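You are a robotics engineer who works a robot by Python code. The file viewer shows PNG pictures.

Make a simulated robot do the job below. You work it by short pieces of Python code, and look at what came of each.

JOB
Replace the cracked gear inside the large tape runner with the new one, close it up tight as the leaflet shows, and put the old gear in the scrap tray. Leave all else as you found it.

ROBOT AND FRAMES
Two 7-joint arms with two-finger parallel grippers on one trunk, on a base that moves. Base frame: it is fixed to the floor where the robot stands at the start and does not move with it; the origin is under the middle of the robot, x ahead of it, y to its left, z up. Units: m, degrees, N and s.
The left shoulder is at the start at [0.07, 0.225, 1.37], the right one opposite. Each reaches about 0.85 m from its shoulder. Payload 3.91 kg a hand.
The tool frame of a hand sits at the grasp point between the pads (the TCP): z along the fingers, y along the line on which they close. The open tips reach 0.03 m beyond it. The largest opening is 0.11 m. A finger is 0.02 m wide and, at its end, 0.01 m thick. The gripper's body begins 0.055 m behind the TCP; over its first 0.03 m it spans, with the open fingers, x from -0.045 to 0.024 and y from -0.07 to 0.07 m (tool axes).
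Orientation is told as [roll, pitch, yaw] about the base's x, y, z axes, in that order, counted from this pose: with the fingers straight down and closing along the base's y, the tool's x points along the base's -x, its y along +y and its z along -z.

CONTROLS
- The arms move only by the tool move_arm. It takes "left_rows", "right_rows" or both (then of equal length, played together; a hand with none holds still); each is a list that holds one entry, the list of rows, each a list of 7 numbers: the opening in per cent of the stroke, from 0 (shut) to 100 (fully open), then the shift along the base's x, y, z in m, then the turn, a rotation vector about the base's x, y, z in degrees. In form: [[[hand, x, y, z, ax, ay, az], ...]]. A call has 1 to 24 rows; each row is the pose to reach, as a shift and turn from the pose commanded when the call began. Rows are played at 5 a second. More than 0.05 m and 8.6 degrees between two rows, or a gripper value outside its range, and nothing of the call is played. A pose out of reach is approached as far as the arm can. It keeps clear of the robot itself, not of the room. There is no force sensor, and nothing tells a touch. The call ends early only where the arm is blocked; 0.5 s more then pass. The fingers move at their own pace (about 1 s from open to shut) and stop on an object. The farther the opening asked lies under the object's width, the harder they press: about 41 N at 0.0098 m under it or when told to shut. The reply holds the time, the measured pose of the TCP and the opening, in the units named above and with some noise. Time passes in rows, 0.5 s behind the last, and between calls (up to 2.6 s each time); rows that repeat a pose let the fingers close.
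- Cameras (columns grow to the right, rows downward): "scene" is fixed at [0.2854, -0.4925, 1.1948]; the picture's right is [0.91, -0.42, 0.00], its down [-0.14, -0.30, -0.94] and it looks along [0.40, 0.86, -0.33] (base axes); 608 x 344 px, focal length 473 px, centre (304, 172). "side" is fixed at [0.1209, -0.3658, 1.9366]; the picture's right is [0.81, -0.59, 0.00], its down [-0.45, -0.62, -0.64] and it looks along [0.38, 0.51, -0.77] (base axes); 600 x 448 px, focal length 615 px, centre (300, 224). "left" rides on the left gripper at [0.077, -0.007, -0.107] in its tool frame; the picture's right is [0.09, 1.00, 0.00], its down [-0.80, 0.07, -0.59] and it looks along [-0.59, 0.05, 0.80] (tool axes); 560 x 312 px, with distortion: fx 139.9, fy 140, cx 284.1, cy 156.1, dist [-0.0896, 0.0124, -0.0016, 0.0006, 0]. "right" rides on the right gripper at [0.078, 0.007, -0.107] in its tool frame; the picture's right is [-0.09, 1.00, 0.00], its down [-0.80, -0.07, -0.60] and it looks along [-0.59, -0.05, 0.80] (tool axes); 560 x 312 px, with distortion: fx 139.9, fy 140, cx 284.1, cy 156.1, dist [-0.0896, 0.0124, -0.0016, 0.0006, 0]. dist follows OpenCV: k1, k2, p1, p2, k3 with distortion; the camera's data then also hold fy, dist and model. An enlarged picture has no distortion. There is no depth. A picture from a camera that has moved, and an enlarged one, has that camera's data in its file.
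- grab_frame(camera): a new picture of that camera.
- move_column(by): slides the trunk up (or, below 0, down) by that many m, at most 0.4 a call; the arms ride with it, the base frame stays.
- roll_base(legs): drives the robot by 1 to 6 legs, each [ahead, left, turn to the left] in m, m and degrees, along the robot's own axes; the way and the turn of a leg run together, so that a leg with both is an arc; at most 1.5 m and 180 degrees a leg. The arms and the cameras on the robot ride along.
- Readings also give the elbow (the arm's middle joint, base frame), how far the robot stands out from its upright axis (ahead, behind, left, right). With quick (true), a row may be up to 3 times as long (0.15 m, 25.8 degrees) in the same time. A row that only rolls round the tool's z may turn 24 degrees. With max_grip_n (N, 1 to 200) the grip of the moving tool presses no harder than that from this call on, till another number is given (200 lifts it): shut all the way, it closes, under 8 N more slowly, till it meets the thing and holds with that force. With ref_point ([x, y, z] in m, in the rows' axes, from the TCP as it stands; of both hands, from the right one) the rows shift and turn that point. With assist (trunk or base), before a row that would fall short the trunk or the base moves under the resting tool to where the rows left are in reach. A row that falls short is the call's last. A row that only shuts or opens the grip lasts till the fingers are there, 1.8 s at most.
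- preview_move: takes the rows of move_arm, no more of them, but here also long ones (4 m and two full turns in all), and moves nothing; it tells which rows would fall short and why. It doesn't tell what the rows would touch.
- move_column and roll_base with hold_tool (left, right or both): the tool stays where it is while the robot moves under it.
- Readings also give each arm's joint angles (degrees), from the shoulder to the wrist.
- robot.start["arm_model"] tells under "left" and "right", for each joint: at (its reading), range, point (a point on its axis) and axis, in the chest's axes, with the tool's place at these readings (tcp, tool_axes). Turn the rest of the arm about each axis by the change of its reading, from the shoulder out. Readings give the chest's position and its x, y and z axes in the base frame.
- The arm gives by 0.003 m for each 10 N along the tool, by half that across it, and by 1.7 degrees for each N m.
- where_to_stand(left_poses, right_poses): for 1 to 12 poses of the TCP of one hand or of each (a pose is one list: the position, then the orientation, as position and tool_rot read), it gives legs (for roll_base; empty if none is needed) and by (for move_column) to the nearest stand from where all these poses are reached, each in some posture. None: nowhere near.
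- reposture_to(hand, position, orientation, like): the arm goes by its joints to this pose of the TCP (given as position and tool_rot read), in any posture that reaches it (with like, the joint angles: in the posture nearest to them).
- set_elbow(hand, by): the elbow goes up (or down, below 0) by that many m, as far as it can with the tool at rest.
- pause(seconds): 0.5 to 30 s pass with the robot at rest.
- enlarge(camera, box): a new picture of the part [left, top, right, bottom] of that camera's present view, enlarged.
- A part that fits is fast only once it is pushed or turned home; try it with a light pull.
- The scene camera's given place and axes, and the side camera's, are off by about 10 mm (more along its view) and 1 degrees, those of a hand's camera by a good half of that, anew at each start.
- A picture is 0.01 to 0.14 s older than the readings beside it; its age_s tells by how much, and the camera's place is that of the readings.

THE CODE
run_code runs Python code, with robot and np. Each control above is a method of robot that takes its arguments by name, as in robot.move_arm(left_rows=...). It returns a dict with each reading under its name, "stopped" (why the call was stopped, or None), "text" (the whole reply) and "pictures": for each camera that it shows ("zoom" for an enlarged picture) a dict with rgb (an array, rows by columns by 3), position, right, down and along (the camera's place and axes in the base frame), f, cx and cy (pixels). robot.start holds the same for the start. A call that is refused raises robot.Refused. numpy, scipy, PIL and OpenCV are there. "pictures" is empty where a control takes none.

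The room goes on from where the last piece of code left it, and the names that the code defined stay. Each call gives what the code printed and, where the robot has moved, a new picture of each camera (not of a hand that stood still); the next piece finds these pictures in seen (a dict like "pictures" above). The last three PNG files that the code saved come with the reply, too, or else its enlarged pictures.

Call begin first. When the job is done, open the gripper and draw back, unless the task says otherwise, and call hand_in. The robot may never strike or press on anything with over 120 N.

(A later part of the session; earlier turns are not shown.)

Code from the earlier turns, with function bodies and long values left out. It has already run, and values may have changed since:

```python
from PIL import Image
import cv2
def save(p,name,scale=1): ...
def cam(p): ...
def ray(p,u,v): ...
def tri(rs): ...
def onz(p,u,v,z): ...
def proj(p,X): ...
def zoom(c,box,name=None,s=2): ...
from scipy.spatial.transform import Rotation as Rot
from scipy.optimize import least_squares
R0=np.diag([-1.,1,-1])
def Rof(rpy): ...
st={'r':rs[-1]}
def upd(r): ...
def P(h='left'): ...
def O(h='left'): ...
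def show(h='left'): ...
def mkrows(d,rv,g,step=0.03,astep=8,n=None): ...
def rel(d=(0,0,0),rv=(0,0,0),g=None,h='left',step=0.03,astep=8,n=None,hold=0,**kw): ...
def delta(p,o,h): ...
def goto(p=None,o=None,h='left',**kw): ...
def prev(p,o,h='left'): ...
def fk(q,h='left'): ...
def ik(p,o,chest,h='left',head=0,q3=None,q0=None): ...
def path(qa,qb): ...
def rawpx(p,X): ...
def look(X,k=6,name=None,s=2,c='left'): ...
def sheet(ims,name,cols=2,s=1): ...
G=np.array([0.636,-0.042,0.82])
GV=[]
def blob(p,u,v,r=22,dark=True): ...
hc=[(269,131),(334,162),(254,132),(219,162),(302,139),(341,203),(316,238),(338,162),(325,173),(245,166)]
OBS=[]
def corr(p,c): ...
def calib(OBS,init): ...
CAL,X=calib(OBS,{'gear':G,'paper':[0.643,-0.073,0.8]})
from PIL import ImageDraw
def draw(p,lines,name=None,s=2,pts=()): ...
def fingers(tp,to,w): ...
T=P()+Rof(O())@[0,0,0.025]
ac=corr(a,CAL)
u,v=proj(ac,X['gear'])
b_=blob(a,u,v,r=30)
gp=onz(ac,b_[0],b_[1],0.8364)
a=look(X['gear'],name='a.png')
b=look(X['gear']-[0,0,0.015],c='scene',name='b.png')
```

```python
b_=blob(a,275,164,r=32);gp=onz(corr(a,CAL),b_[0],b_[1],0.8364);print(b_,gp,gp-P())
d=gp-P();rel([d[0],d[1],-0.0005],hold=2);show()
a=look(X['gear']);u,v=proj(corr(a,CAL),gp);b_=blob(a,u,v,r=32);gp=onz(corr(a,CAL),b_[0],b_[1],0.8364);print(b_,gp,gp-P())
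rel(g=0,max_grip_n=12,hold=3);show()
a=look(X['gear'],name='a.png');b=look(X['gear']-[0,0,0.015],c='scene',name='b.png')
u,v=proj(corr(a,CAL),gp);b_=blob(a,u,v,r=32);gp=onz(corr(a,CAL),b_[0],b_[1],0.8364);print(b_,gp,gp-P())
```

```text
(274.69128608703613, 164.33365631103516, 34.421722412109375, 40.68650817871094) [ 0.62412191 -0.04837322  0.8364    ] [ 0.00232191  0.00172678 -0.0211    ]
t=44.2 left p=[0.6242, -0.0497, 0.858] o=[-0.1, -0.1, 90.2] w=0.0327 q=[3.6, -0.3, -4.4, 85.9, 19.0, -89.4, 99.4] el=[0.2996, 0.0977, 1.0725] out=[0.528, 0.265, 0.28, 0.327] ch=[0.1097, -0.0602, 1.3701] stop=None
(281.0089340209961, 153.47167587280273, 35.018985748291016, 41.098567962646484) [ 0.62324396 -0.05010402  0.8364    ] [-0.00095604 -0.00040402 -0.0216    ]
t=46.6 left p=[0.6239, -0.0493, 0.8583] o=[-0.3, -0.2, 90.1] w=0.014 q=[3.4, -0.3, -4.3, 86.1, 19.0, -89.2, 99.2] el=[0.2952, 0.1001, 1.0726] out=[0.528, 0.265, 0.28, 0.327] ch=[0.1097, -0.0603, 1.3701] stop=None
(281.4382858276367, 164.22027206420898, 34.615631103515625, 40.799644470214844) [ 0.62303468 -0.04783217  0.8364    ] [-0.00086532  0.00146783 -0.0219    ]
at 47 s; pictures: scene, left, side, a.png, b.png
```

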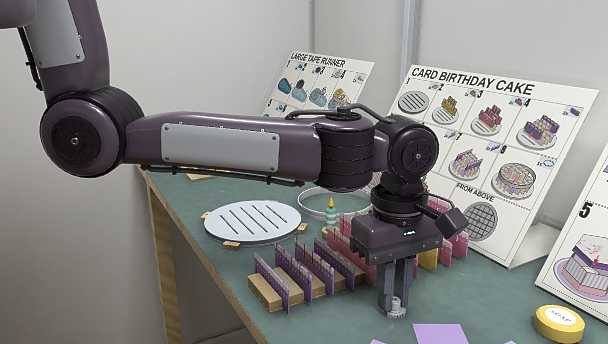

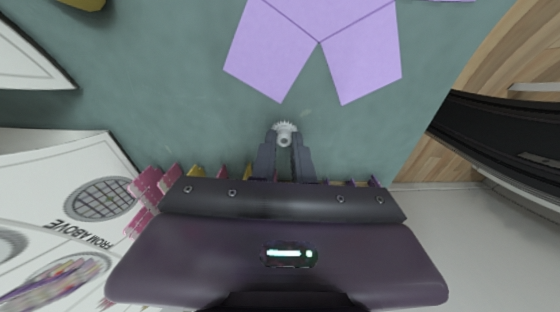

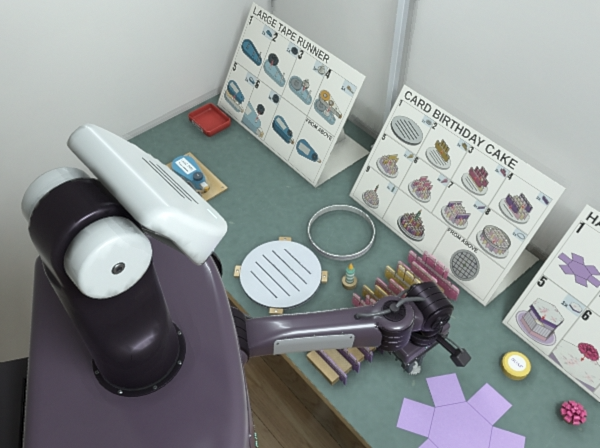

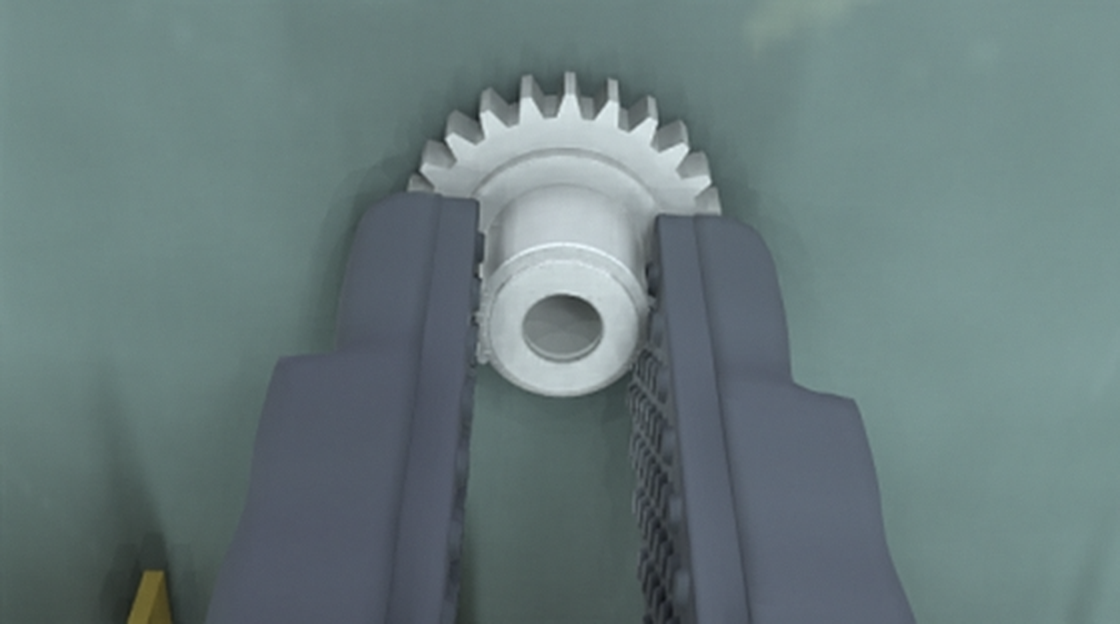

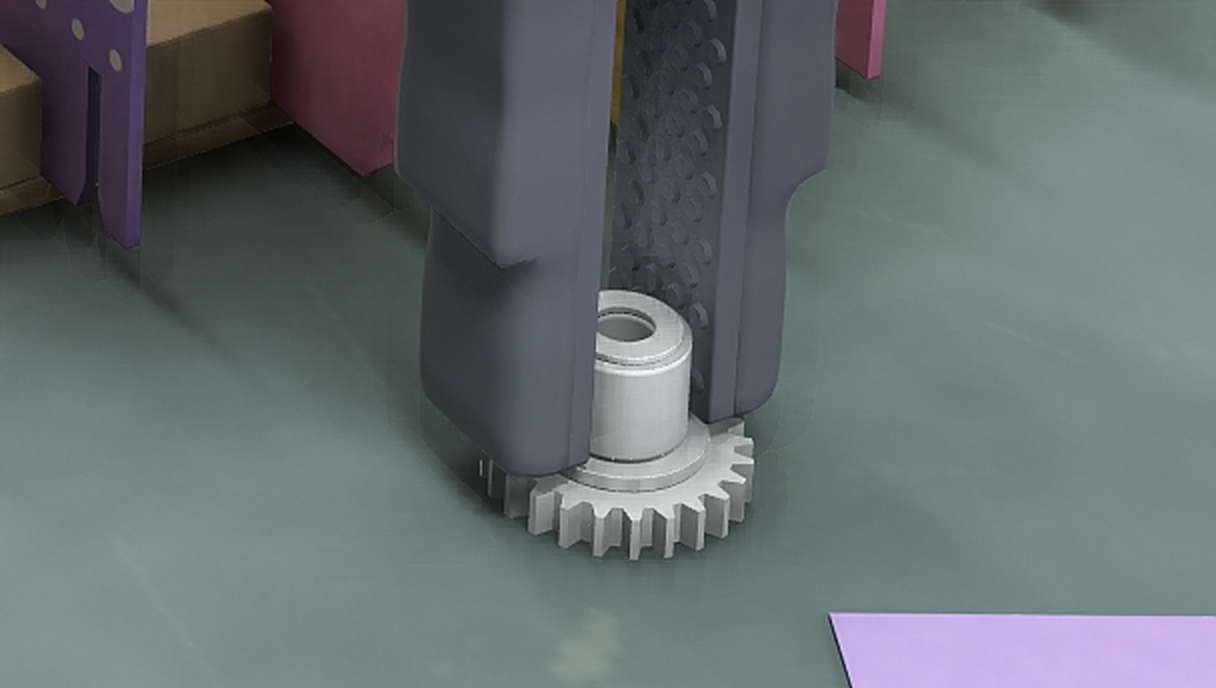

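```python
GEAR_PICK=dict(p=P(),o=O(),pic=a)
rel([0,0,0.05],step=0.01,hold=2);show()
def tmatch(p,T,guess=None,R=60):
    g=p['rgb'].astype(np.float32).mean(2)
    m=cv2.matchTemplate(g,T,cv2.TM_CCOEFF_NORMED);_,mx,_,(x,y)=cv2.minMaxLoc(m)
    def sp(a,b,c): return 0.5*(a-c)/(a-2*b+c)
    dx=sp(*m[y,x-1:x+2]) if 0<x<m.shape[1]-1 else 0;dy=sp(*m[y-1:y+2,x]) if 0<y<m.shape[0]-1 else 0
    return x+dx+T.shape[1]/2,y+dy+T.shape[0]/2,mx
def templ(p,u,v,r=25): return p['rgb'].astype(np.float32).mean(2)[int(v)-r:int(v)+r,int(u)-r:int(u)+r].copy()
PP=X['paper']
a=look(PP,name='a.png');u,v=proj(corr(a,CAL),PP);T=templ(a,u,v,25);print(u,v)
def meas():
    a=look(PP);u,v,m=tmatch(a,T);g=onz(corr(a,CAL),u,v,PP[2]);return (P()*1000).round(1),((g-P())*1000).round(2)[:2],(g*1000).round(2)[:2],a['age_s'],O(),st['r']['chest position']
for i in range(3): print(meas())
for i in range(3): upd(robot.pause(seconds=0.7));print('pause',meas())
for d in ([0,1,0],[0,1,0],[0,1,0],[0,-1,0],[0,-1,0],[0,-1,0],[1,0,0],[1,0,0],[1,0,0],[-1,0,0],[-1,0,0],[-1,0,0],[0,0,0],[0,0,0]):
    rel(np.array(d)/1000,hold=2);print(d,meas())
```

```text
t=48.1 left p=[0.6243, -0.0459, 0.9069] o=[-0.3, -0.2, 90.1] w=0.014 q=[3.6, 2.4, -6.6, 93.9, 20.5, -97.4, 100.0] el=[0.3043, 0.1109, 1.0693] out=[0.528, 0.265, 0.287, 0.327] ch=[0.1097, -0.0602, 1.3701] stop=None
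277.3282308832307 160.1419869856324
(array([624.3, -45.9, 906.9]), array([  5.19, -36.31]), array([629.49, -82.21]), 0.08, array([-0.3, -0.2, 90.1]), [0.1097, -0.0602, 1.3701])
(array([624.3, -45.9, 906.9]), array([  5.19, -36.31]), array([629.49, -82.21]), 0.08, array([-0.3, -0.2, 90.1]), [0.1097, -0.0602, 1.3701])
(array([624.3, -45.9, 906.9]), array([  5.19, -36.31]), array([629.49, -82.21]), 0.08, array([-0.3, -0.2, 90.1]), [0.1097, -0.0602, 1.3701])
pause (array([624.3, -45.9, 906.8]), array([  5.18, -36.28]), array([629.48, -82.18]), 0.083, array([-0.3, -0.2, 90.1]), [0.1097, -0.0602, 1.3701])
pause (array([624.3, -45.9, 906.7]), array([  5.14, -36.29]), array([629.44, -82.19]), 0.086, array([-0.3, -0.2, 90.1]), [0.1097, -0.0602, 1.3701])
pause (array([624.3, -45.9, 906.7]), array([  5.14, -36.3 ]), array([629.44, -82.2 ]), 0.089, array([-0.3, -0.2, 90.1]), [0.1097, -0.0602, 1.3701])
[0, 1, 0] (array([624.2, -45.8, 907. ]), array([  5.26, -36.38]), array([629.46, -82.18]), 0.093, array([-0.3, -0.2, 90.1]), [0.1097, -0.0602, 1.3701])
[0, 1, 0] (array([624.2, -45.7, 907. ]), array([  5.24, -36.55]), array([629.44, -82.25]), 0.096, array([-0.3, -0.2, 90.1]), [0.1097, -0.0602, 1.3701])
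[0, 1, 0] (array([625.3, -44.8, 906.2]), array([  0.97, -36.43]), array([626.27, -81.23]), 0.099, array([-0.3, -0.2, 90.1]), [0.1097, -0.0602, 1.3701])
[0, -1, 0] (array([624. , -47.4, 907.8]), array([  5.15, -33.73]), array([629.15, -81.13]), 0.103, array([-0.3, -0.2, 90.1]), [0.1098, -0.0603, 1.3701])
[0, -1, 0] (array([624.6, -47.7, 907.4]), array([  3.52, -32.76]), array([628.12, -80.46]), 0.107, array([-0.3, -0.2, 90.1]), [0.1097, -0.0602, 1.3701])
[0, -1, 0] (array([624.7, -47.9, 907.2]), array([  3.43, -33.18]), array([628.13, -81.08]), 0.077, array([-0.3, -0.2, 90.1]), [0.1097, -0.0602, 1.3701])
[1, 0, 0] (array([625.5, -46.9, 908. ]), array([  2.34, -34.29]), array([627.84, -81.19]), 0.08, array([-0.3, -0.2, 90.1]), [0.1098, -0.0602, 1.3701])
[1, 0, 0] (array([625.4, -46.9, 907.9]), array([  2.49, -34.26]), array([627.89, -81.16]), 0.083, array([-0.3, -0.2, 90.1]), [0.1097, -0.0602, 1.3701])
[1, 0, 0] (array([626.7, -48. , 907.8]), array([  1.31, -32.48]), array([628.01, -80.48]), 0.087, array([-0.3, -0.2, 90.1]), [0.1098, -0.0603, 1.3701])
[-1, 0, 0] (array([625.6, -47.6, 907.2]), array([  3.11, -32.98]), array([628.71, -80.58]), 0.09, array([-0.3, -0.2, 90.1]), [0.1097, -0.0602, 1.3701])
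[-1, 0, 0] (array([625.5, -49.4, 906.5]), array([  2.49, -32.37]), array([627.99, -81.77]), 0.094, array([-0.3, -0.2, 90.1]), [0.1097, -0.0602, 1.3701])
[-1, 0, 0] (array([625.5, -49.2, 906.8]), array([  2.49, -32.61]), array([627.99, -81.81]), 0.097, array([-0.3, -0.2, 90.1]), [0.1097, -0.0602, 1.3701])
[0, 0, 0] (array([625.5, -49.2, 906.7]), array([  2.47, -32.66]), array([627.97, -81.86]), 0.1, array([-0.3, -0.2, 90.1]), [0.1097, -0.0602, 1.3701])
[0, 0, 0] (array([625.5, -49.2, 906.8]), array([  2.56, -32.63]), array([628.06, -81.83]), 0.104, array([-0.3, -0.2, 90.1]), [0.1097, -0.0602, 1.3701])
at 60 s; pictures: scene, left, side, a.png
```

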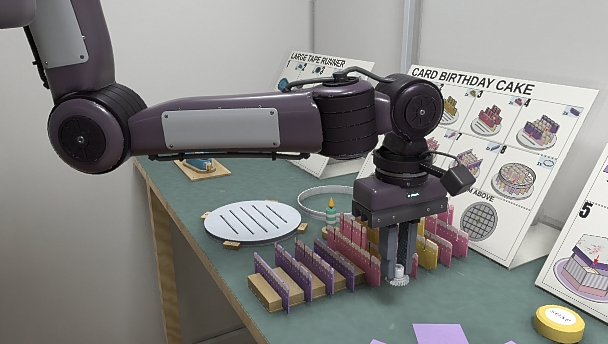

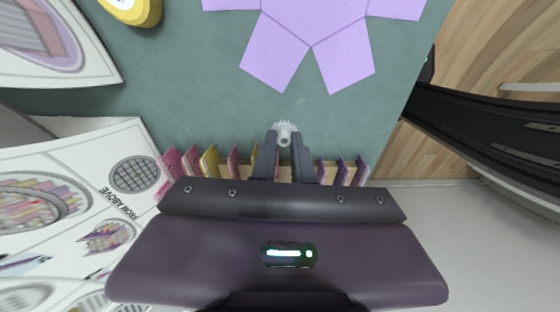

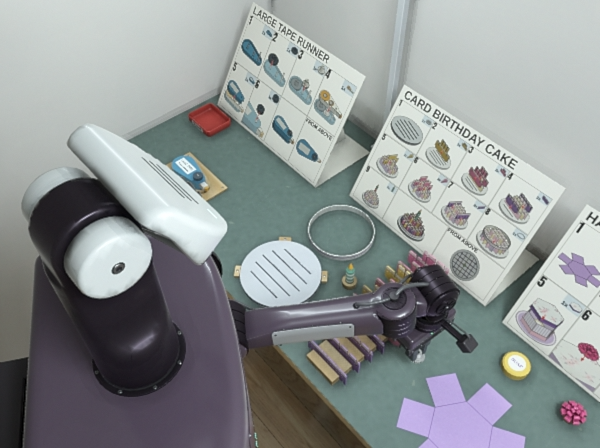

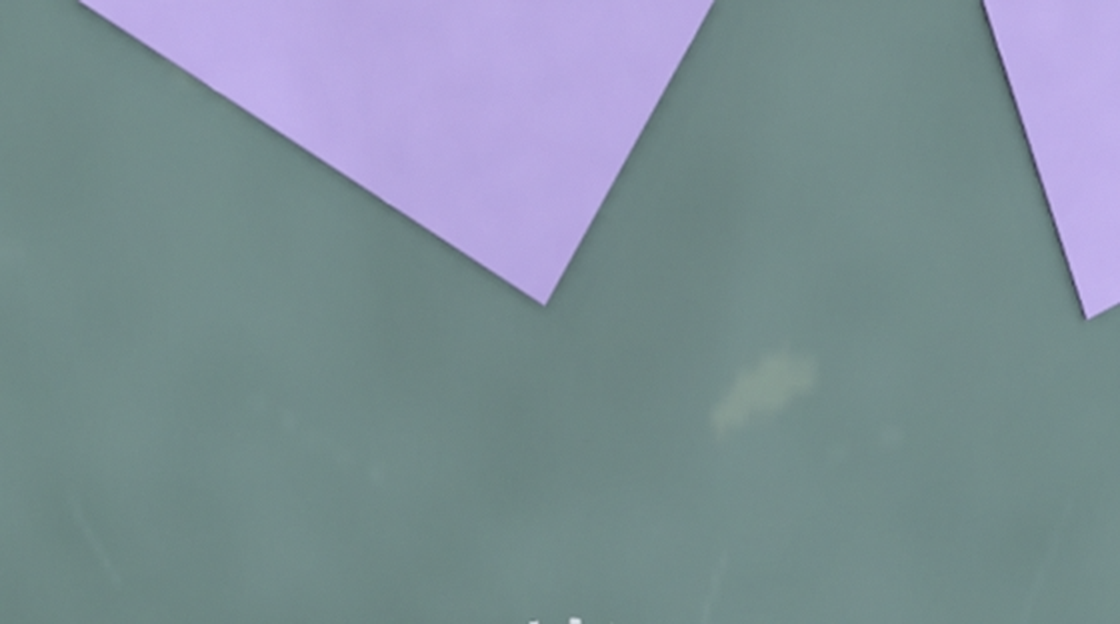

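```python
SB=[350,245,451,302]
b=zoom('scene',SB,'b.png');print(cam(b))
print(robot.move_arm(left_rows=[[[0,0,0,0,0,0,0]]])['text'])
```

```text
{'position': array([ 0.2854, -0.4925,  1.1948]), 'right': array([ 0.9066, -0.422 ,  0.    ]), 'down': array([-0.139 , -0.2987, -0.9442]), 'along': array([ 0.3984,  0.856 , -0.3295]), 'f': 2844.8, 'cx': -276.9, 'cy': -439.0, 'age_s': 0.085}
time: 60.5
left_position: [0.6255, -0.0492, 0.9068]
left_tool_rot: [-0.3, -0.2, 90.1]
left_grip_width: 0.014
left_joint angles: [3.9, 2.4, -6.8, 93.7, 20.6, -97.4, 100.1]
left_elbow: [0.3034, 0.1098, 1.0705]
right_position: [0.1749, -0.3714, 0.9328]
right_tool_rot: [0.1, -0.1, -23.9]
right_grip_width: 0.1101
right_joint angles: [-54.6, -11.6, 6.6, 139.1, 8.6, -83.6, -21.8]
right_elbow: [-0.1042, -0.1483, 1.1849]
left joints allow a turn about the tool's z of: [110.0, -110.0]
trunk travel left (down, up): [-0.865, 0.075]
robot x, y, heading: [0.1095, -0.0555, -24.2]
stands out: [0.529, 0.265, 0.287, 0.327]
chest position: [0.1097, -0.0602, 1.3701]
chest axes: [[0.9149, -0.4037, -0.0016], [0.4037, 0.9149, -0.0001], [0.0015, -0.0005, 1.0]]
at 61 s; pictures: scene, side, b.png
```

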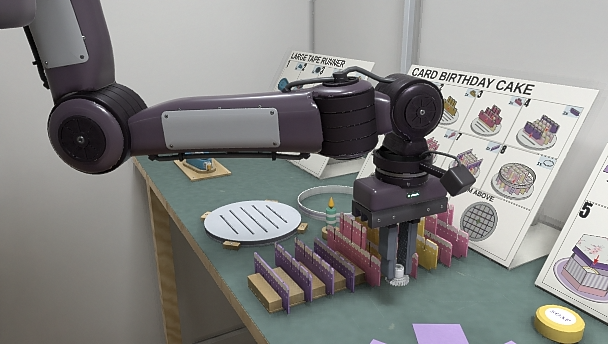

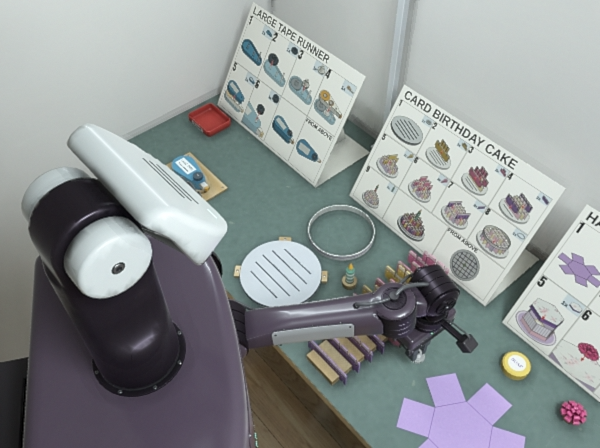

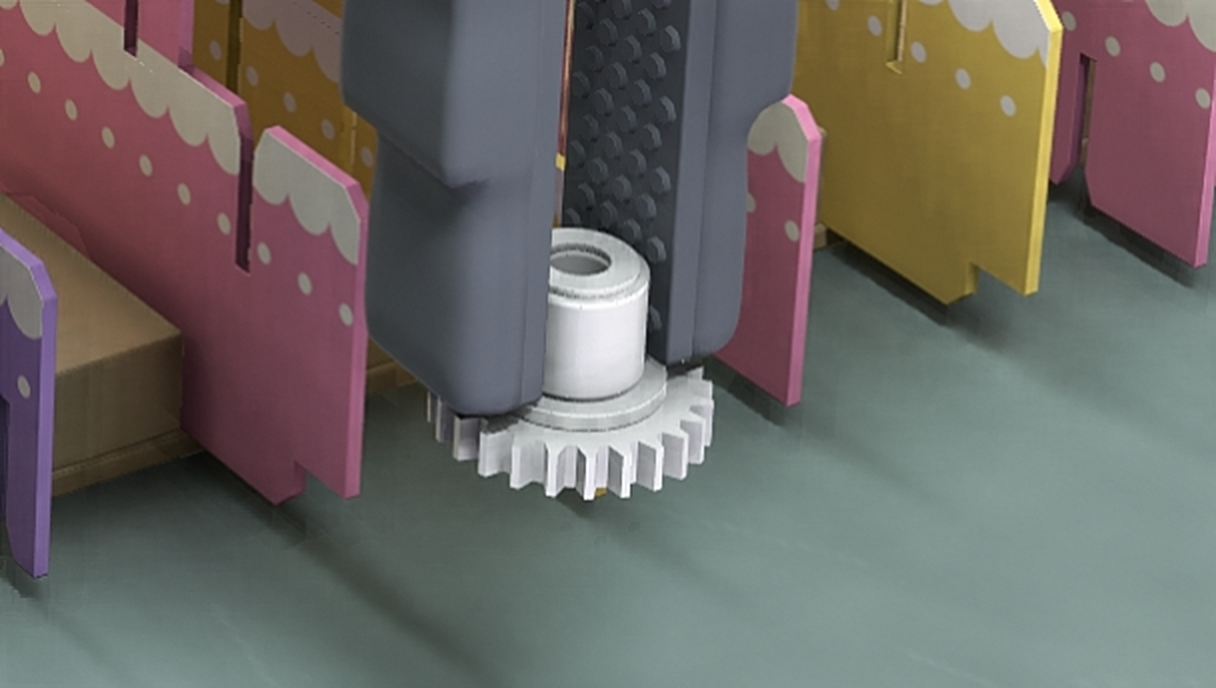

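```python
T2=templ(b,292,165,35)
def meas2():
    b=zoom('scene',SB);u,v,m=tmatch(b,T2)
    a=look(PP);u2,v2,m=tmatch(a,T);g=onz(corr(a,CAL),u2,v2,PP[2])
    pr=proj(b,P()+[0,0,-0.03]);r=st['r']
    return np.array([u,v]),pr,g-P(),P(),r['left_joint angles']
m0=meas2();cum=np.zeros(3)
for d in [[0,1,0]]*5+[[0,-1,0]]*5+[[1,0,0]]*4+[[-1,0,0]]*4+[[0,0,1]]*3+[[0,0,-1]]*3:
    rel(np.array(d)/1000,hold=2);cum+=d;m=meas2()
    ex=proj(b,m0[3]+cum/1000+[0,0,-0.03])-m0[1]
    print(cum,'read',((m[3]-m0[3])*1000).round(1),'hand',(-(m[2]-m0[2])*1000).round(1)[:2],'| scene mm: seen',((m[0]-m0[0])*0.23).round(1),'cmd',(ex*0.23).round(1),'read',((m[1]-m0[1])*0.23).round(1),m[4],O())
```

```text
[0. 1. 0.] read [-1.2  3.7 -1. ] hand [-2.   2.8] | scene mm: seen [-1.6 -0.8] cmd [-0.6 -0.5] read [-3.4 -0.6] [3.7, 2.4, -6.7, 93.9, 20.6, -97.5, 100.0] [-0.3 -0.2 90.1]
[0. 2. 0.] read [-2.3  2.8 -0.1] hand [-2.7  3.3] | scene mm: seen [-3.2 -1.5] cmd [-1.2 -1. ] read [-3.8 -0.8] [3.5, 2.5, -6.4, 94.1, 20.6, -97.5, 99.7] [-0.3 -0.2 90.1]
[0. 3. 0.] read [-1.6  5.1 -0.4] hand [-1.3  5.2] | scene mm: seen [-3.1 -2.7] cmd [-1.9 -1.5] read [-4.6 -1.8] [3.5, 2.5, -6.3, 94.2, 20.6, -97.5, 99.6] [-0.3 -0.2 90.1]
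[0. 4. 0.] read [-1.8  5.  -0.2] hand [-1.6  5.1] | scene mm: seen [-3.2 -2.6] cmd [-2.5 -2. ] read [-4.7 -1.8] [3.4, 2.5, -6.3, 94.2, 20.6, -97.6, 99.6] [-0.3 -0.2 90.1]
[0. 5. 0.] read [-0.2  6.8  1.2] hand [-0.9  6.1] | scene mm: seen [-3.5 -3.8] cmd [-3.1 -2.4] read [-4.3 -4.4] [3.4, 2.5, -6.1, 94.3, 20.5, -97.6, 99.5] [-0.3 -0.2 90.1]
[0. 4. 0.] read [-2.   5.2  1.6] hand [-2.4  5.9] | scene mm: seen [-3.6 -2.3] cmd [-2.5 -2. ] read [-4.9 -3.6] [3.4, 2.5, -6.2, 94.2, 20.6, -97.5, 99.5] [-0.3 -0.2 90.1]
[0. 3. 0.] read [-2.6  4.5 -0.5] hand [-3.8  3.6] | scene mm: seen [-3.7 -1.3] cmd [-1.9 -1.5] read [-5.1 -1.1] [3.3, 2.5, -6.3, 94.1, 20.6, -97.4, 99.6] [-0.3 -0.2 90.1]
[0. 2. 0.] read [-1.8  3.9  0.1] hand [-1.5  3.7] | scene mm: seen [-3.1 -1.4] cmd [-1.2 -1. ] read [-4.  -1.6] [3.4, 2.5, -6.4, 94.1, 20.6, -97.5, 99.7] [-0.3 -0.2 90.1]
[0. 1. 0.] read [-2.3  2.3  0. ] hand [-2.6  1.8] | scene mm: seen [-1.5 -1.4] cmd [-0.6 -0.5] read [-3.4 -0.6] [3.7, 2.5, -6.6, 93.9, 20.7, -97.5, 99.8] [-0.3 -0.2 90.1]
[0. 0. 0.] read [-0.8  2.6  1.2] hand [-1.3  2. ] | scene mm: seen [-1.5 -1.1] cmd [0. 0.] read [-2.2 -2.2] [3.7, 2.5, -6.8, 94.0, 20.7, -97.6, 99.9] [-0.3 -0.2 90.1]
[1. 0. 0.] read [0.2 2.3 0.8] hand [0.1 1.4] | scene mm: seen [-0.5 -0.7] cmd [ 0.9 -0.2] read [-1.2 -1.9] [3.8, 2.4, -6.7, 93.7, 20.7, -97.4, 99.9] [-0.3 -0.2 90.1]
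[2. 0. 0.] read [0.5 1.5 1.6] hand [0.4 0.7] | scene mm: seen [ 0.5 -1.1] cmd [ 1.7 -0.5] read [-0.4 -2.3] [4.0, 2.4, -6.7, 93.6, 20.7, -97.5, 99.8] [-0.3 -0.2 90.1]
[3. 0. 0.] read [2.1 2.5 0.6] hand [1.2 0.8] | scene mm: seen [ 1.3 -2. ] cmd [ 2.6 -0.7] read [ 0.3 -2.3] [4.2, 2.4, -6.5, 93.4, 20.6, -97.5, 99.7] [-0.3 -0.2 90.1]
[4. 0. 0.] read [2.7 2.4 0.5] hand [3.  0.7] | scene mm: seen [ 2.2 -1.4] cmd [ 3.5 -0.9] read [ 0.9 -2.2] [4.4, 2.3, -6.4, 93.1, 20.6, -97.4, 99.7] [-0.3 -0.2 90.1]
[3. 0. 0.] read [1.4 1.1 1.2] hand [0.9 0. ] | scene mm: seen [ 1.2 -1.2] cmd [ 2.6 -0.7] read [ 0.6 -2. ] [4.2, 2.4, -6.6, 93.4, 20.7, -97.5, 99.8] [-0.3 -0.2 90.1]
[2. 0. 0.] read [-0.1  2.2  1.5] hand [-0.3  2.5] | scene mm: seen [-0.1 -1.5] cmd [ 1.7 -0.5] read [-1.4 -2.4] [3.9, 2.4, -6.6, 93.7, 20.7, -97.5, 99.8] [-0.3 -0.2 90.1]
[1. 0. 0.] read [-2.8  1.7  0.6] hand [-3.8  1.1] | scene mm: seen [-1.1 -1.2] cmd [ 0.9 -0.2] read [-3.5 -0.8] [3.7, 2.5, -6.8, 93.9, 20.8, -97.6, 99.9] [-0.3 -0.2 90.1]
[0. 0. 0.] read [-1.1  1.5  0. ] hand [-2.3  0.5] | scene mm: seen [-1.3 -0.6] cmd [0. 0.] read [-1.9 -0.5] [3.7, 2.4, -6.7, 93.9, 20.8, -97.5, 99.8] [-0.3 -0.2 90.1]
[0. 0. 1.] read [-1.   2.   1.4] hand [-0.1  1.8] | scene mm: seen [-1.4 -1.8] cmd [ 0.1 -0.9] read [-2.  -2.1] [3.7, 2.5, -6.8, 94.1, 20.8, -97.7, 99.8] [-0.3 -0.2 90.1]
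[0. 0. 2.] read [-1.   2.2  1.8] hand [-0.1  1.9] | scene mm: seen [-1.4 -2.2] cmd [ 0.1 -1.9] read [-2.1 -2.5] [3.7, 2.5, -6.8, 94.2, 20.8, -97.7, 99.8] [-0.3 -0.2 90.1]
[0. 0. 3.] read [-2.3  1.6  3.8] hand [-1.9  0.8] | scene mm: seen [-1.4 -3.6] cmd [ 0.2 -2.8] read [-2.8 -3.8] [3.7, 2.7, -7.0, 94.4, 20.9, -98.0, 100.0] [-0.3 -0.2 90.1]
[0. 0. 2.] read [-2.3  1.1  3.4] hand [-3.2  1.2] | scene mm: seen [-1.6 -3. ] cmd [ 0.1 -1.9] read [-2.5 -3.2] [3.7, 2.6, -6.9, 94.3, 20.9, -97.9, 99.9] [-0.3 -0.2 90.1]
[0. 0. 1.] read [-2.4  2.3  2.1] hand [-2.2  2.3] | scene mm: seen [-1.8 -2. ] cmd [ 0.1 -0.9] read [-3.4 -2.5] [3.6, 2.6, -6.9, 94.2, 20.9, -97.8, 99.9] [-0.2 -0.2 90.1]
[0. 0. 0.] read [-1.1  2.1  1.1] hand [-3.4  2.5] | scene mm: seen [-0.8 -0.4] cmd [0. 0.] read [-2.2 -1.8] [3.8, 2.4, -6.8, 93.8, 20.9, -97.4, 99.8] [-0.3 -0.2 90.1]
at 78 s; pictures: scene, side, 257_zoom.png, 259_zoom.png, 261_zoom.png
```

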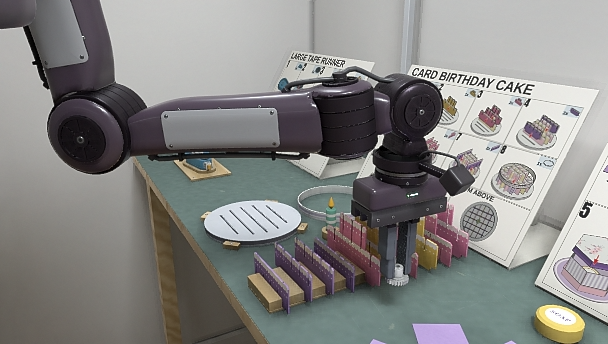

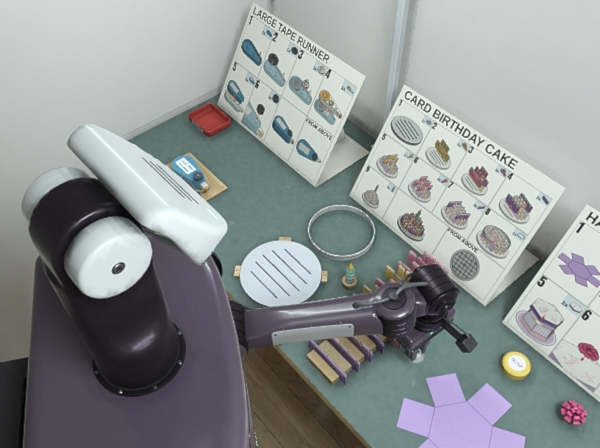

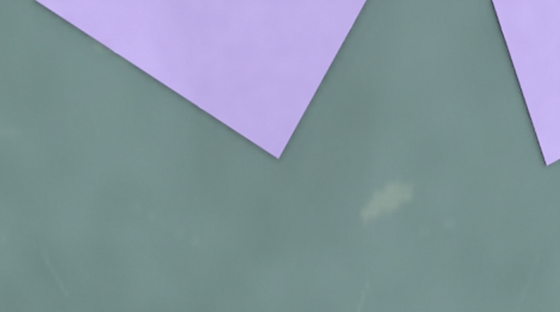

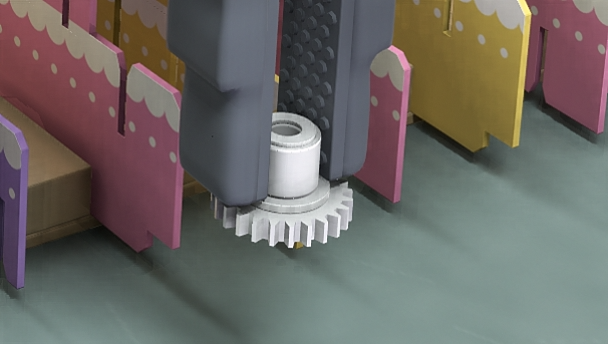

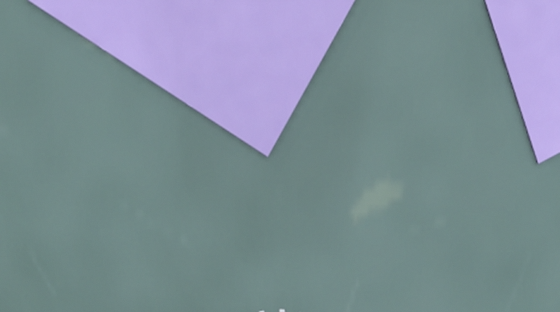

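```python
rel([0,0,0.075]);show()
rel([-0.04,0.0,-0.12],h='right');show('right')
r=upd(robot.roll_base(legs=[[0,0,24.2],[0.01,0.305,0]]));show();print(r['robot x, y, heading'])
```

```text
t=78.9 left p=[0.623, -0.0472, 0.9805] o=[-0.3, -0.1, 90.1] w=0.014 q=[5.7, 4.9, -7.2, 103.8, 16.5, -109.3, 105.0] el=[0.3181, 0.1198, 1.0701] out=[0.526, 0.265, 0.302, 0.327] ch=[0.1099, -0.0603, 1.3701] stop=None
t=81.5 right p=[0.1664, -0.3697, 0.9108] o=[0.0, -0.1, -23.9] w=0.1101 q=[-46.6, -9.6, -3.7, 132.9, 66.7, -80.2, -70.9] el=[-0.0829, -0.1679, 1.154] out=[0.526, 0.265, 0.302, 0.329] ch=[0.1099, -0.0603, 1.3702] stop=None
t=85.3 left p=[0.5857, 0.454, 0.9809] o=[0.0, 0.1, 113.6] w=0.014 q=[5.9, 4.8, -6.9, 103.4, 16.5, -109.4, 104.7] el=[0.2409, 0.4809, 1.0727] out=[0.527, 0.265, 0.302, 0.328] ch=[0.1216, 0.2344, 1.3701] stop=None
[0.116, 0.2315, -0.4]
at 85 s; pictures: scene, right, left, side
```

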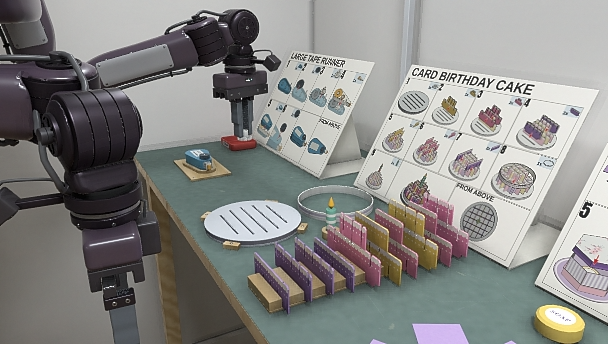

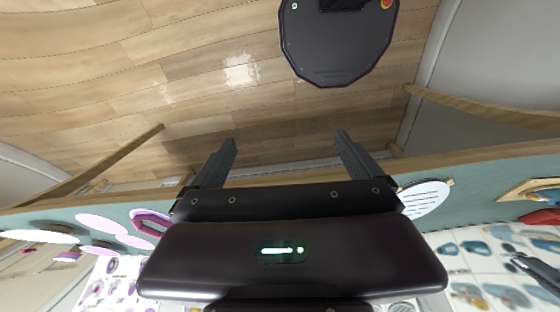

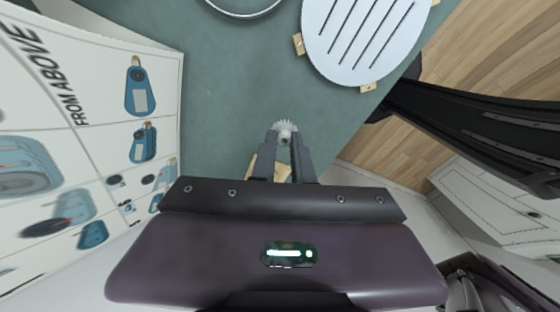

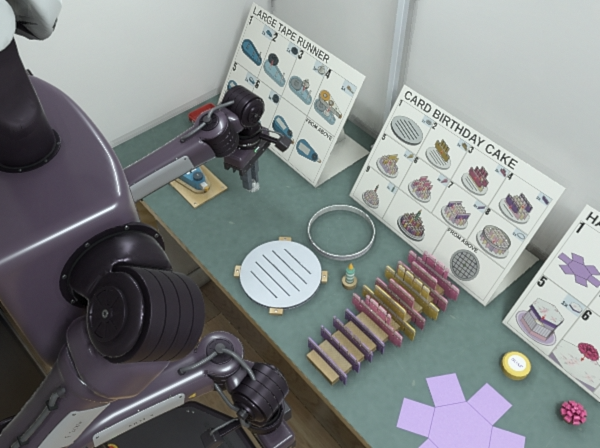

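```python
# track the commanded pose myself (readings are noisier than the execution)
cm={'p':P().copy(),'R':Rof(O()),'err':[]}
def CO(): return Rot.from_matrix(cm['R']@R0.T).as_euler('xyz',degrees=True)
def mv(d=(0,0,0),rv=(0,0,0),**kw):
    r=rel(d,rv,**kw)
    cm['p']=cm['p']+np.array(d,float);cm['R']=Rot.from_rotvec(np.array(rv,float),degrees=True).as_matrix()@cm['R']
    e=P()-cm['p'];ea=Rot.from_matrix(Rof(O())@cm['R'].T).as_rotvec(degrees=True)
    cm['err'].append(np.r_[e*1000,ea])
    if r['stopped'] or np.linalg.norm(e)>0.006 or np.linalg.norm(ea)>2.5:
        print('!! off command',(e*1000).round(1),ea.round(1),r['stopped']);print([l for l in r['text'].split('\n') if 'short' in l or 'block' in l or 'allow' in l])
        raise RuntimeError('off command')
    return r
def resync(): cm['p']=P().copy();cm['R']=Rof(O());cm['err']=[]
def go(p=None,o=None,**kw):
    d=np.array(p,float)-cm['p'] if p is not None else np.zeros(3)
    if o is not None and np.isscalar(o): o=[0,0,o]
    rv=Rot.from_matrix(Rof(o)@cm['R'].T).as_rotvec(degrees=True) if o is not None else np.zeros(3)
    return mv(d,rv,**kw)
def sh():
    r=st['r'];print(f"t={r['time']} cmd={(cm['p']*1000).round(1)} {CO().round(1)} read-cmd={cm['err'][-1].round(1) if cm['err'] else None} w={r['left_grip_width']} q={r['left_joint angles']} chz={r['chest position'][2]}")
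go([0.52,0.47,0.93],95);sh()
go([0.52,0.47,0.87],95,step=0.015);sh()
go([0.52,0.47,0.862],95,step=0.004);sh()
a=look(cm['p']-[0,0,0.03],name='a.png');b=look(cm['p']-[0,0,0.05],c='scene',name='b.png')
```

```text
t=86.4 cmd=[520. 470. 930.] [ 0.  0. 95.] read-cmd=[-1.3 -1.8  0.9 -0.1  0.1 -0.2] w=0.014 q=[-9.0, 2.3, -1.7, 110.2, 10.7, -101.4, 86.6] chz=1.3703
t=87.9 cmd=[520. 470. 870.] [ 0.  0. 95.] read-cmd=[-1.5  0.4 -0.4 -0.   0.3 -0.2] w=0.014 q=[-9.6, 0.3, -0.4, 101.0, 10.9, -91.6, 84.7] chz=1.3703
t=89.0 cmd=[520. 470. 862.] [ 0.  0. 95.] read-cmd=[ 0.1  0.5 -0.9 -0.   0.3 -0.2] w=0.014 q=[-9.3, 0.0, -0.2, 99.4, 10.9, -90.2, 84.4] chz=1.3703
at 89 s; pictures: scene, left, side, a.png, b.png
```

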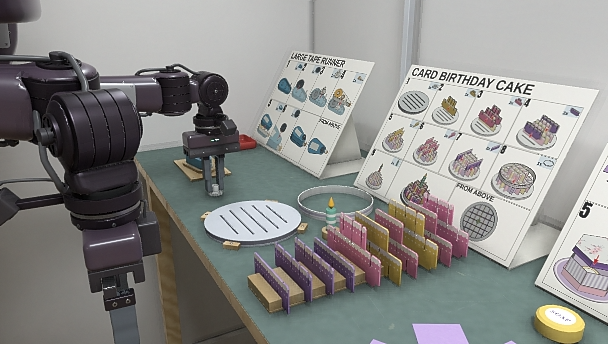

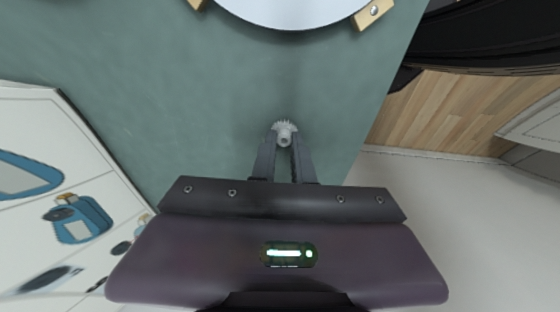

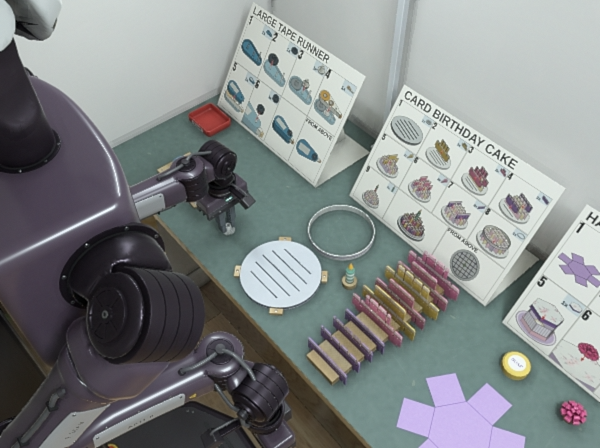

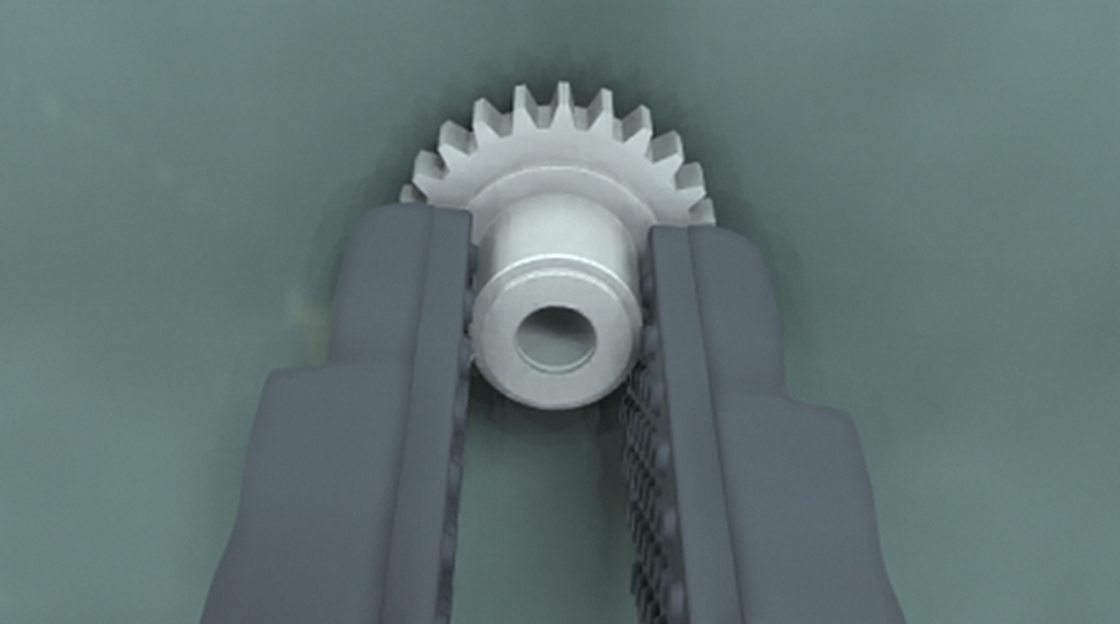

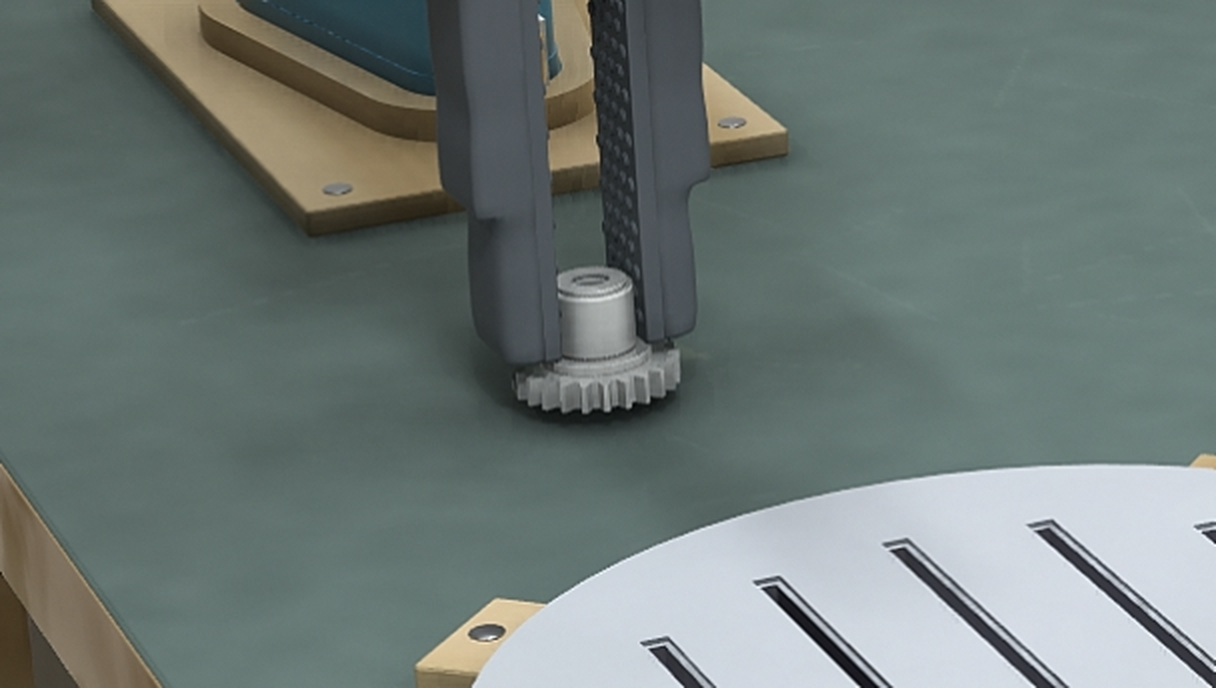

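```python
def box_of(c,X,k=6):
    p=robot.start['pictures'][c];H,W=p['rgb'].shape[:2];u,v=proj(p,X);w,h=W/k/2,H/k/2
    return [round(u-w),round(v-h),round(u+w),round(v+h)]
BX=box_of('scene',cm['p']-[0,0,0.05]);b=zoom('scene',BX);Tg=templ(b,298,175,22);Tf=templ(b,340,95,18)
for i in range(6):
    mv([0,0,-0.001],hold=1);b=zoom('scene',BX);print(round(cm['p'][2],4),np.round(tmatch(b,Tg),2),np.round(tmatch(b,Tf),2),cm['err'][-1].round(1))
save(b,'b.png',2)
```

```text
0.861 [299.94 177.59   0.97] [342.05  97.19   0.93] [ 0.5  0.1  0.  -0.   0.3 -0.2]
0.86 [300.26 180.88   0.97] [342.13 100.89   0.87] [ 1.6  0.5 -1.7 -0.   0.3 -0.2]
0.859 [300.14 183.08   0.98] [342.05 103.05   0.82] [ 1.4 -0.5 -0.6 -0.   0.3 -0.2]
0.858 [300.15 184.01   0.98] [342.03 104.09   0.8 ] [ 1.2 -0.7  0.2 -0.   0.3 -0.2]
0.857 [299.19 185.69   0.96] [340.93 105.65   0.78] [ 0.1 -1.2  0.4 -0.   0.2 -0.2]
0.856 [298.81 186.02   0.98] [340.68 105.73   0.75] [ 0.  -1.3  1.4 -0.   0.2 -0.2]
at 93 s; pictures: scene, left, side, b.png
```

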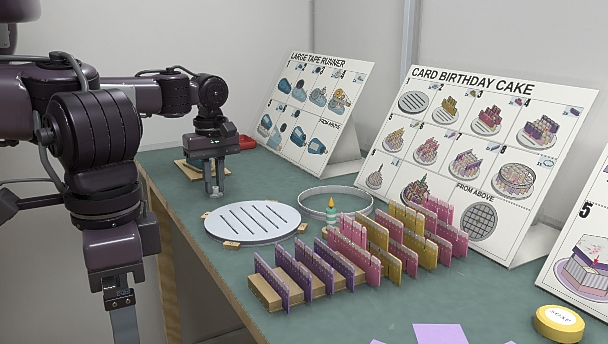

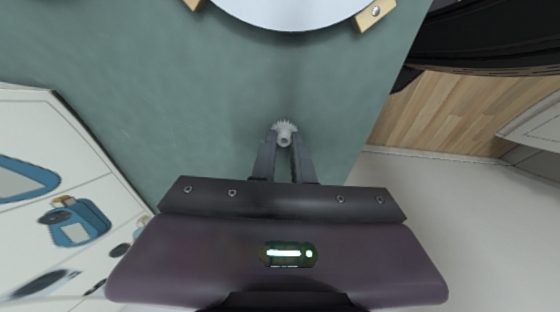

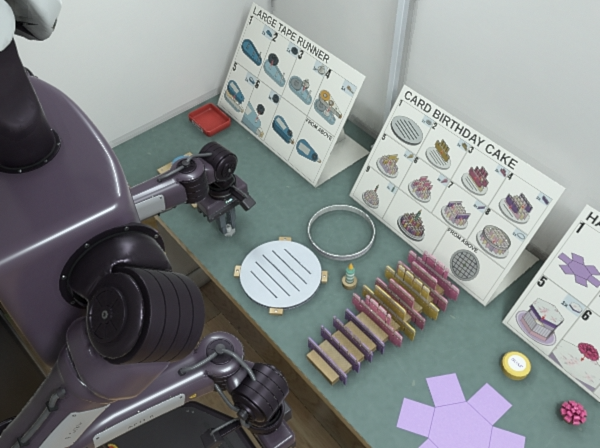

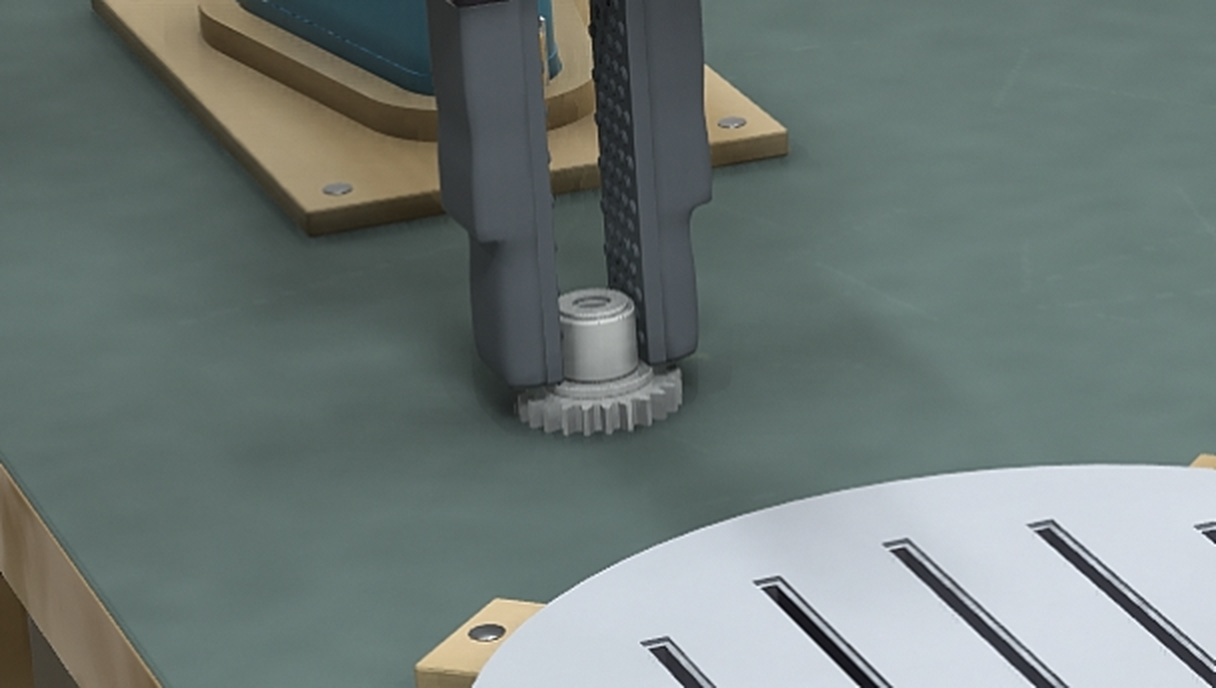

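```python
def look(X,k=6,name=None,s=2,c='left'):
    p=robot.grab_frame(camera=c)['pictures'][c];H,W=p['rgb'].shape[:2]
    pp=dict(p)
    if c=='left' and 'CT' in globals():
        pp.update(handpose(cm['p'],cm['R']))
    u,v=rawpx(pp,X);w,h=W/k/2,H/k/2
    u=np.clip(u,w,W-w);v=np.clip(v,h,H-h)
    z=dict(zoom(c,[round(u-w),round(v-h),round(u+w),round(v+h)],name,s));z['cam']=c
    if c=='left': z['tp']=P(c);z['to']=O(c);z['w']=st['r'][c+'_grip_width'];z['cp']=cm['p'].copy();z['cR']=cm['R'].copy()
    return z
mv([0,0,0.001]);mv(g=30,hold=2);sh()
NEWG=dict(p=cm['p'].copy(),pic=look(cm['p']-[0,0,0.03]))
mv([0,0,0.07],step=0.015);sh()
STUD=np.array([0.527,0.628,0.868])
RV=[]
go([0.527,0.628,0.94],95,g=50,hold=1);sh()
RV.append(look(STUD+[0,0.02,-0.01],k=4,name='a.png'))
look(STUD-[0,0,0.02],c='scene',name='b.png');look(STUD-[0,0,0.02],c='side',name='c.png');
```

```text
t=94.0 cmd=[520. 470. 857.] [ 0.  0. 95.] read-cmd=[-0.2 -2.7  0.3 -0.   0.3 -0.2] w=0.0333 q=[-9.3, 0.0, -0.5, 98.8, 11.0, -89.6, 84.6] chz=1.3701
t=95.5 cmd=[520. 470. 927.] [ 0.  0. 95.] read-cmd=[ 1.3  0.1  0.3 -0.   0.3 -0.2] w=0.0333 q=[-8.9, 2.6, -1.9, 109.6, 12.2, -101.0, 85.5] chz=1.3701
t=97.3 cmd=[527. 628. 940.] [ 0.  0. 95.] read-cmd=[-1.2 -2.1 -0.2  0.2  0.1 -0.2] w=0.0554 q=[-1.1, 1.9, 23.6, 102.9, 9.0, -102.7, 62.8] chz=1.3701
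at 97 s; pictures: scene, left, side, a.png, b.png, c.png
```

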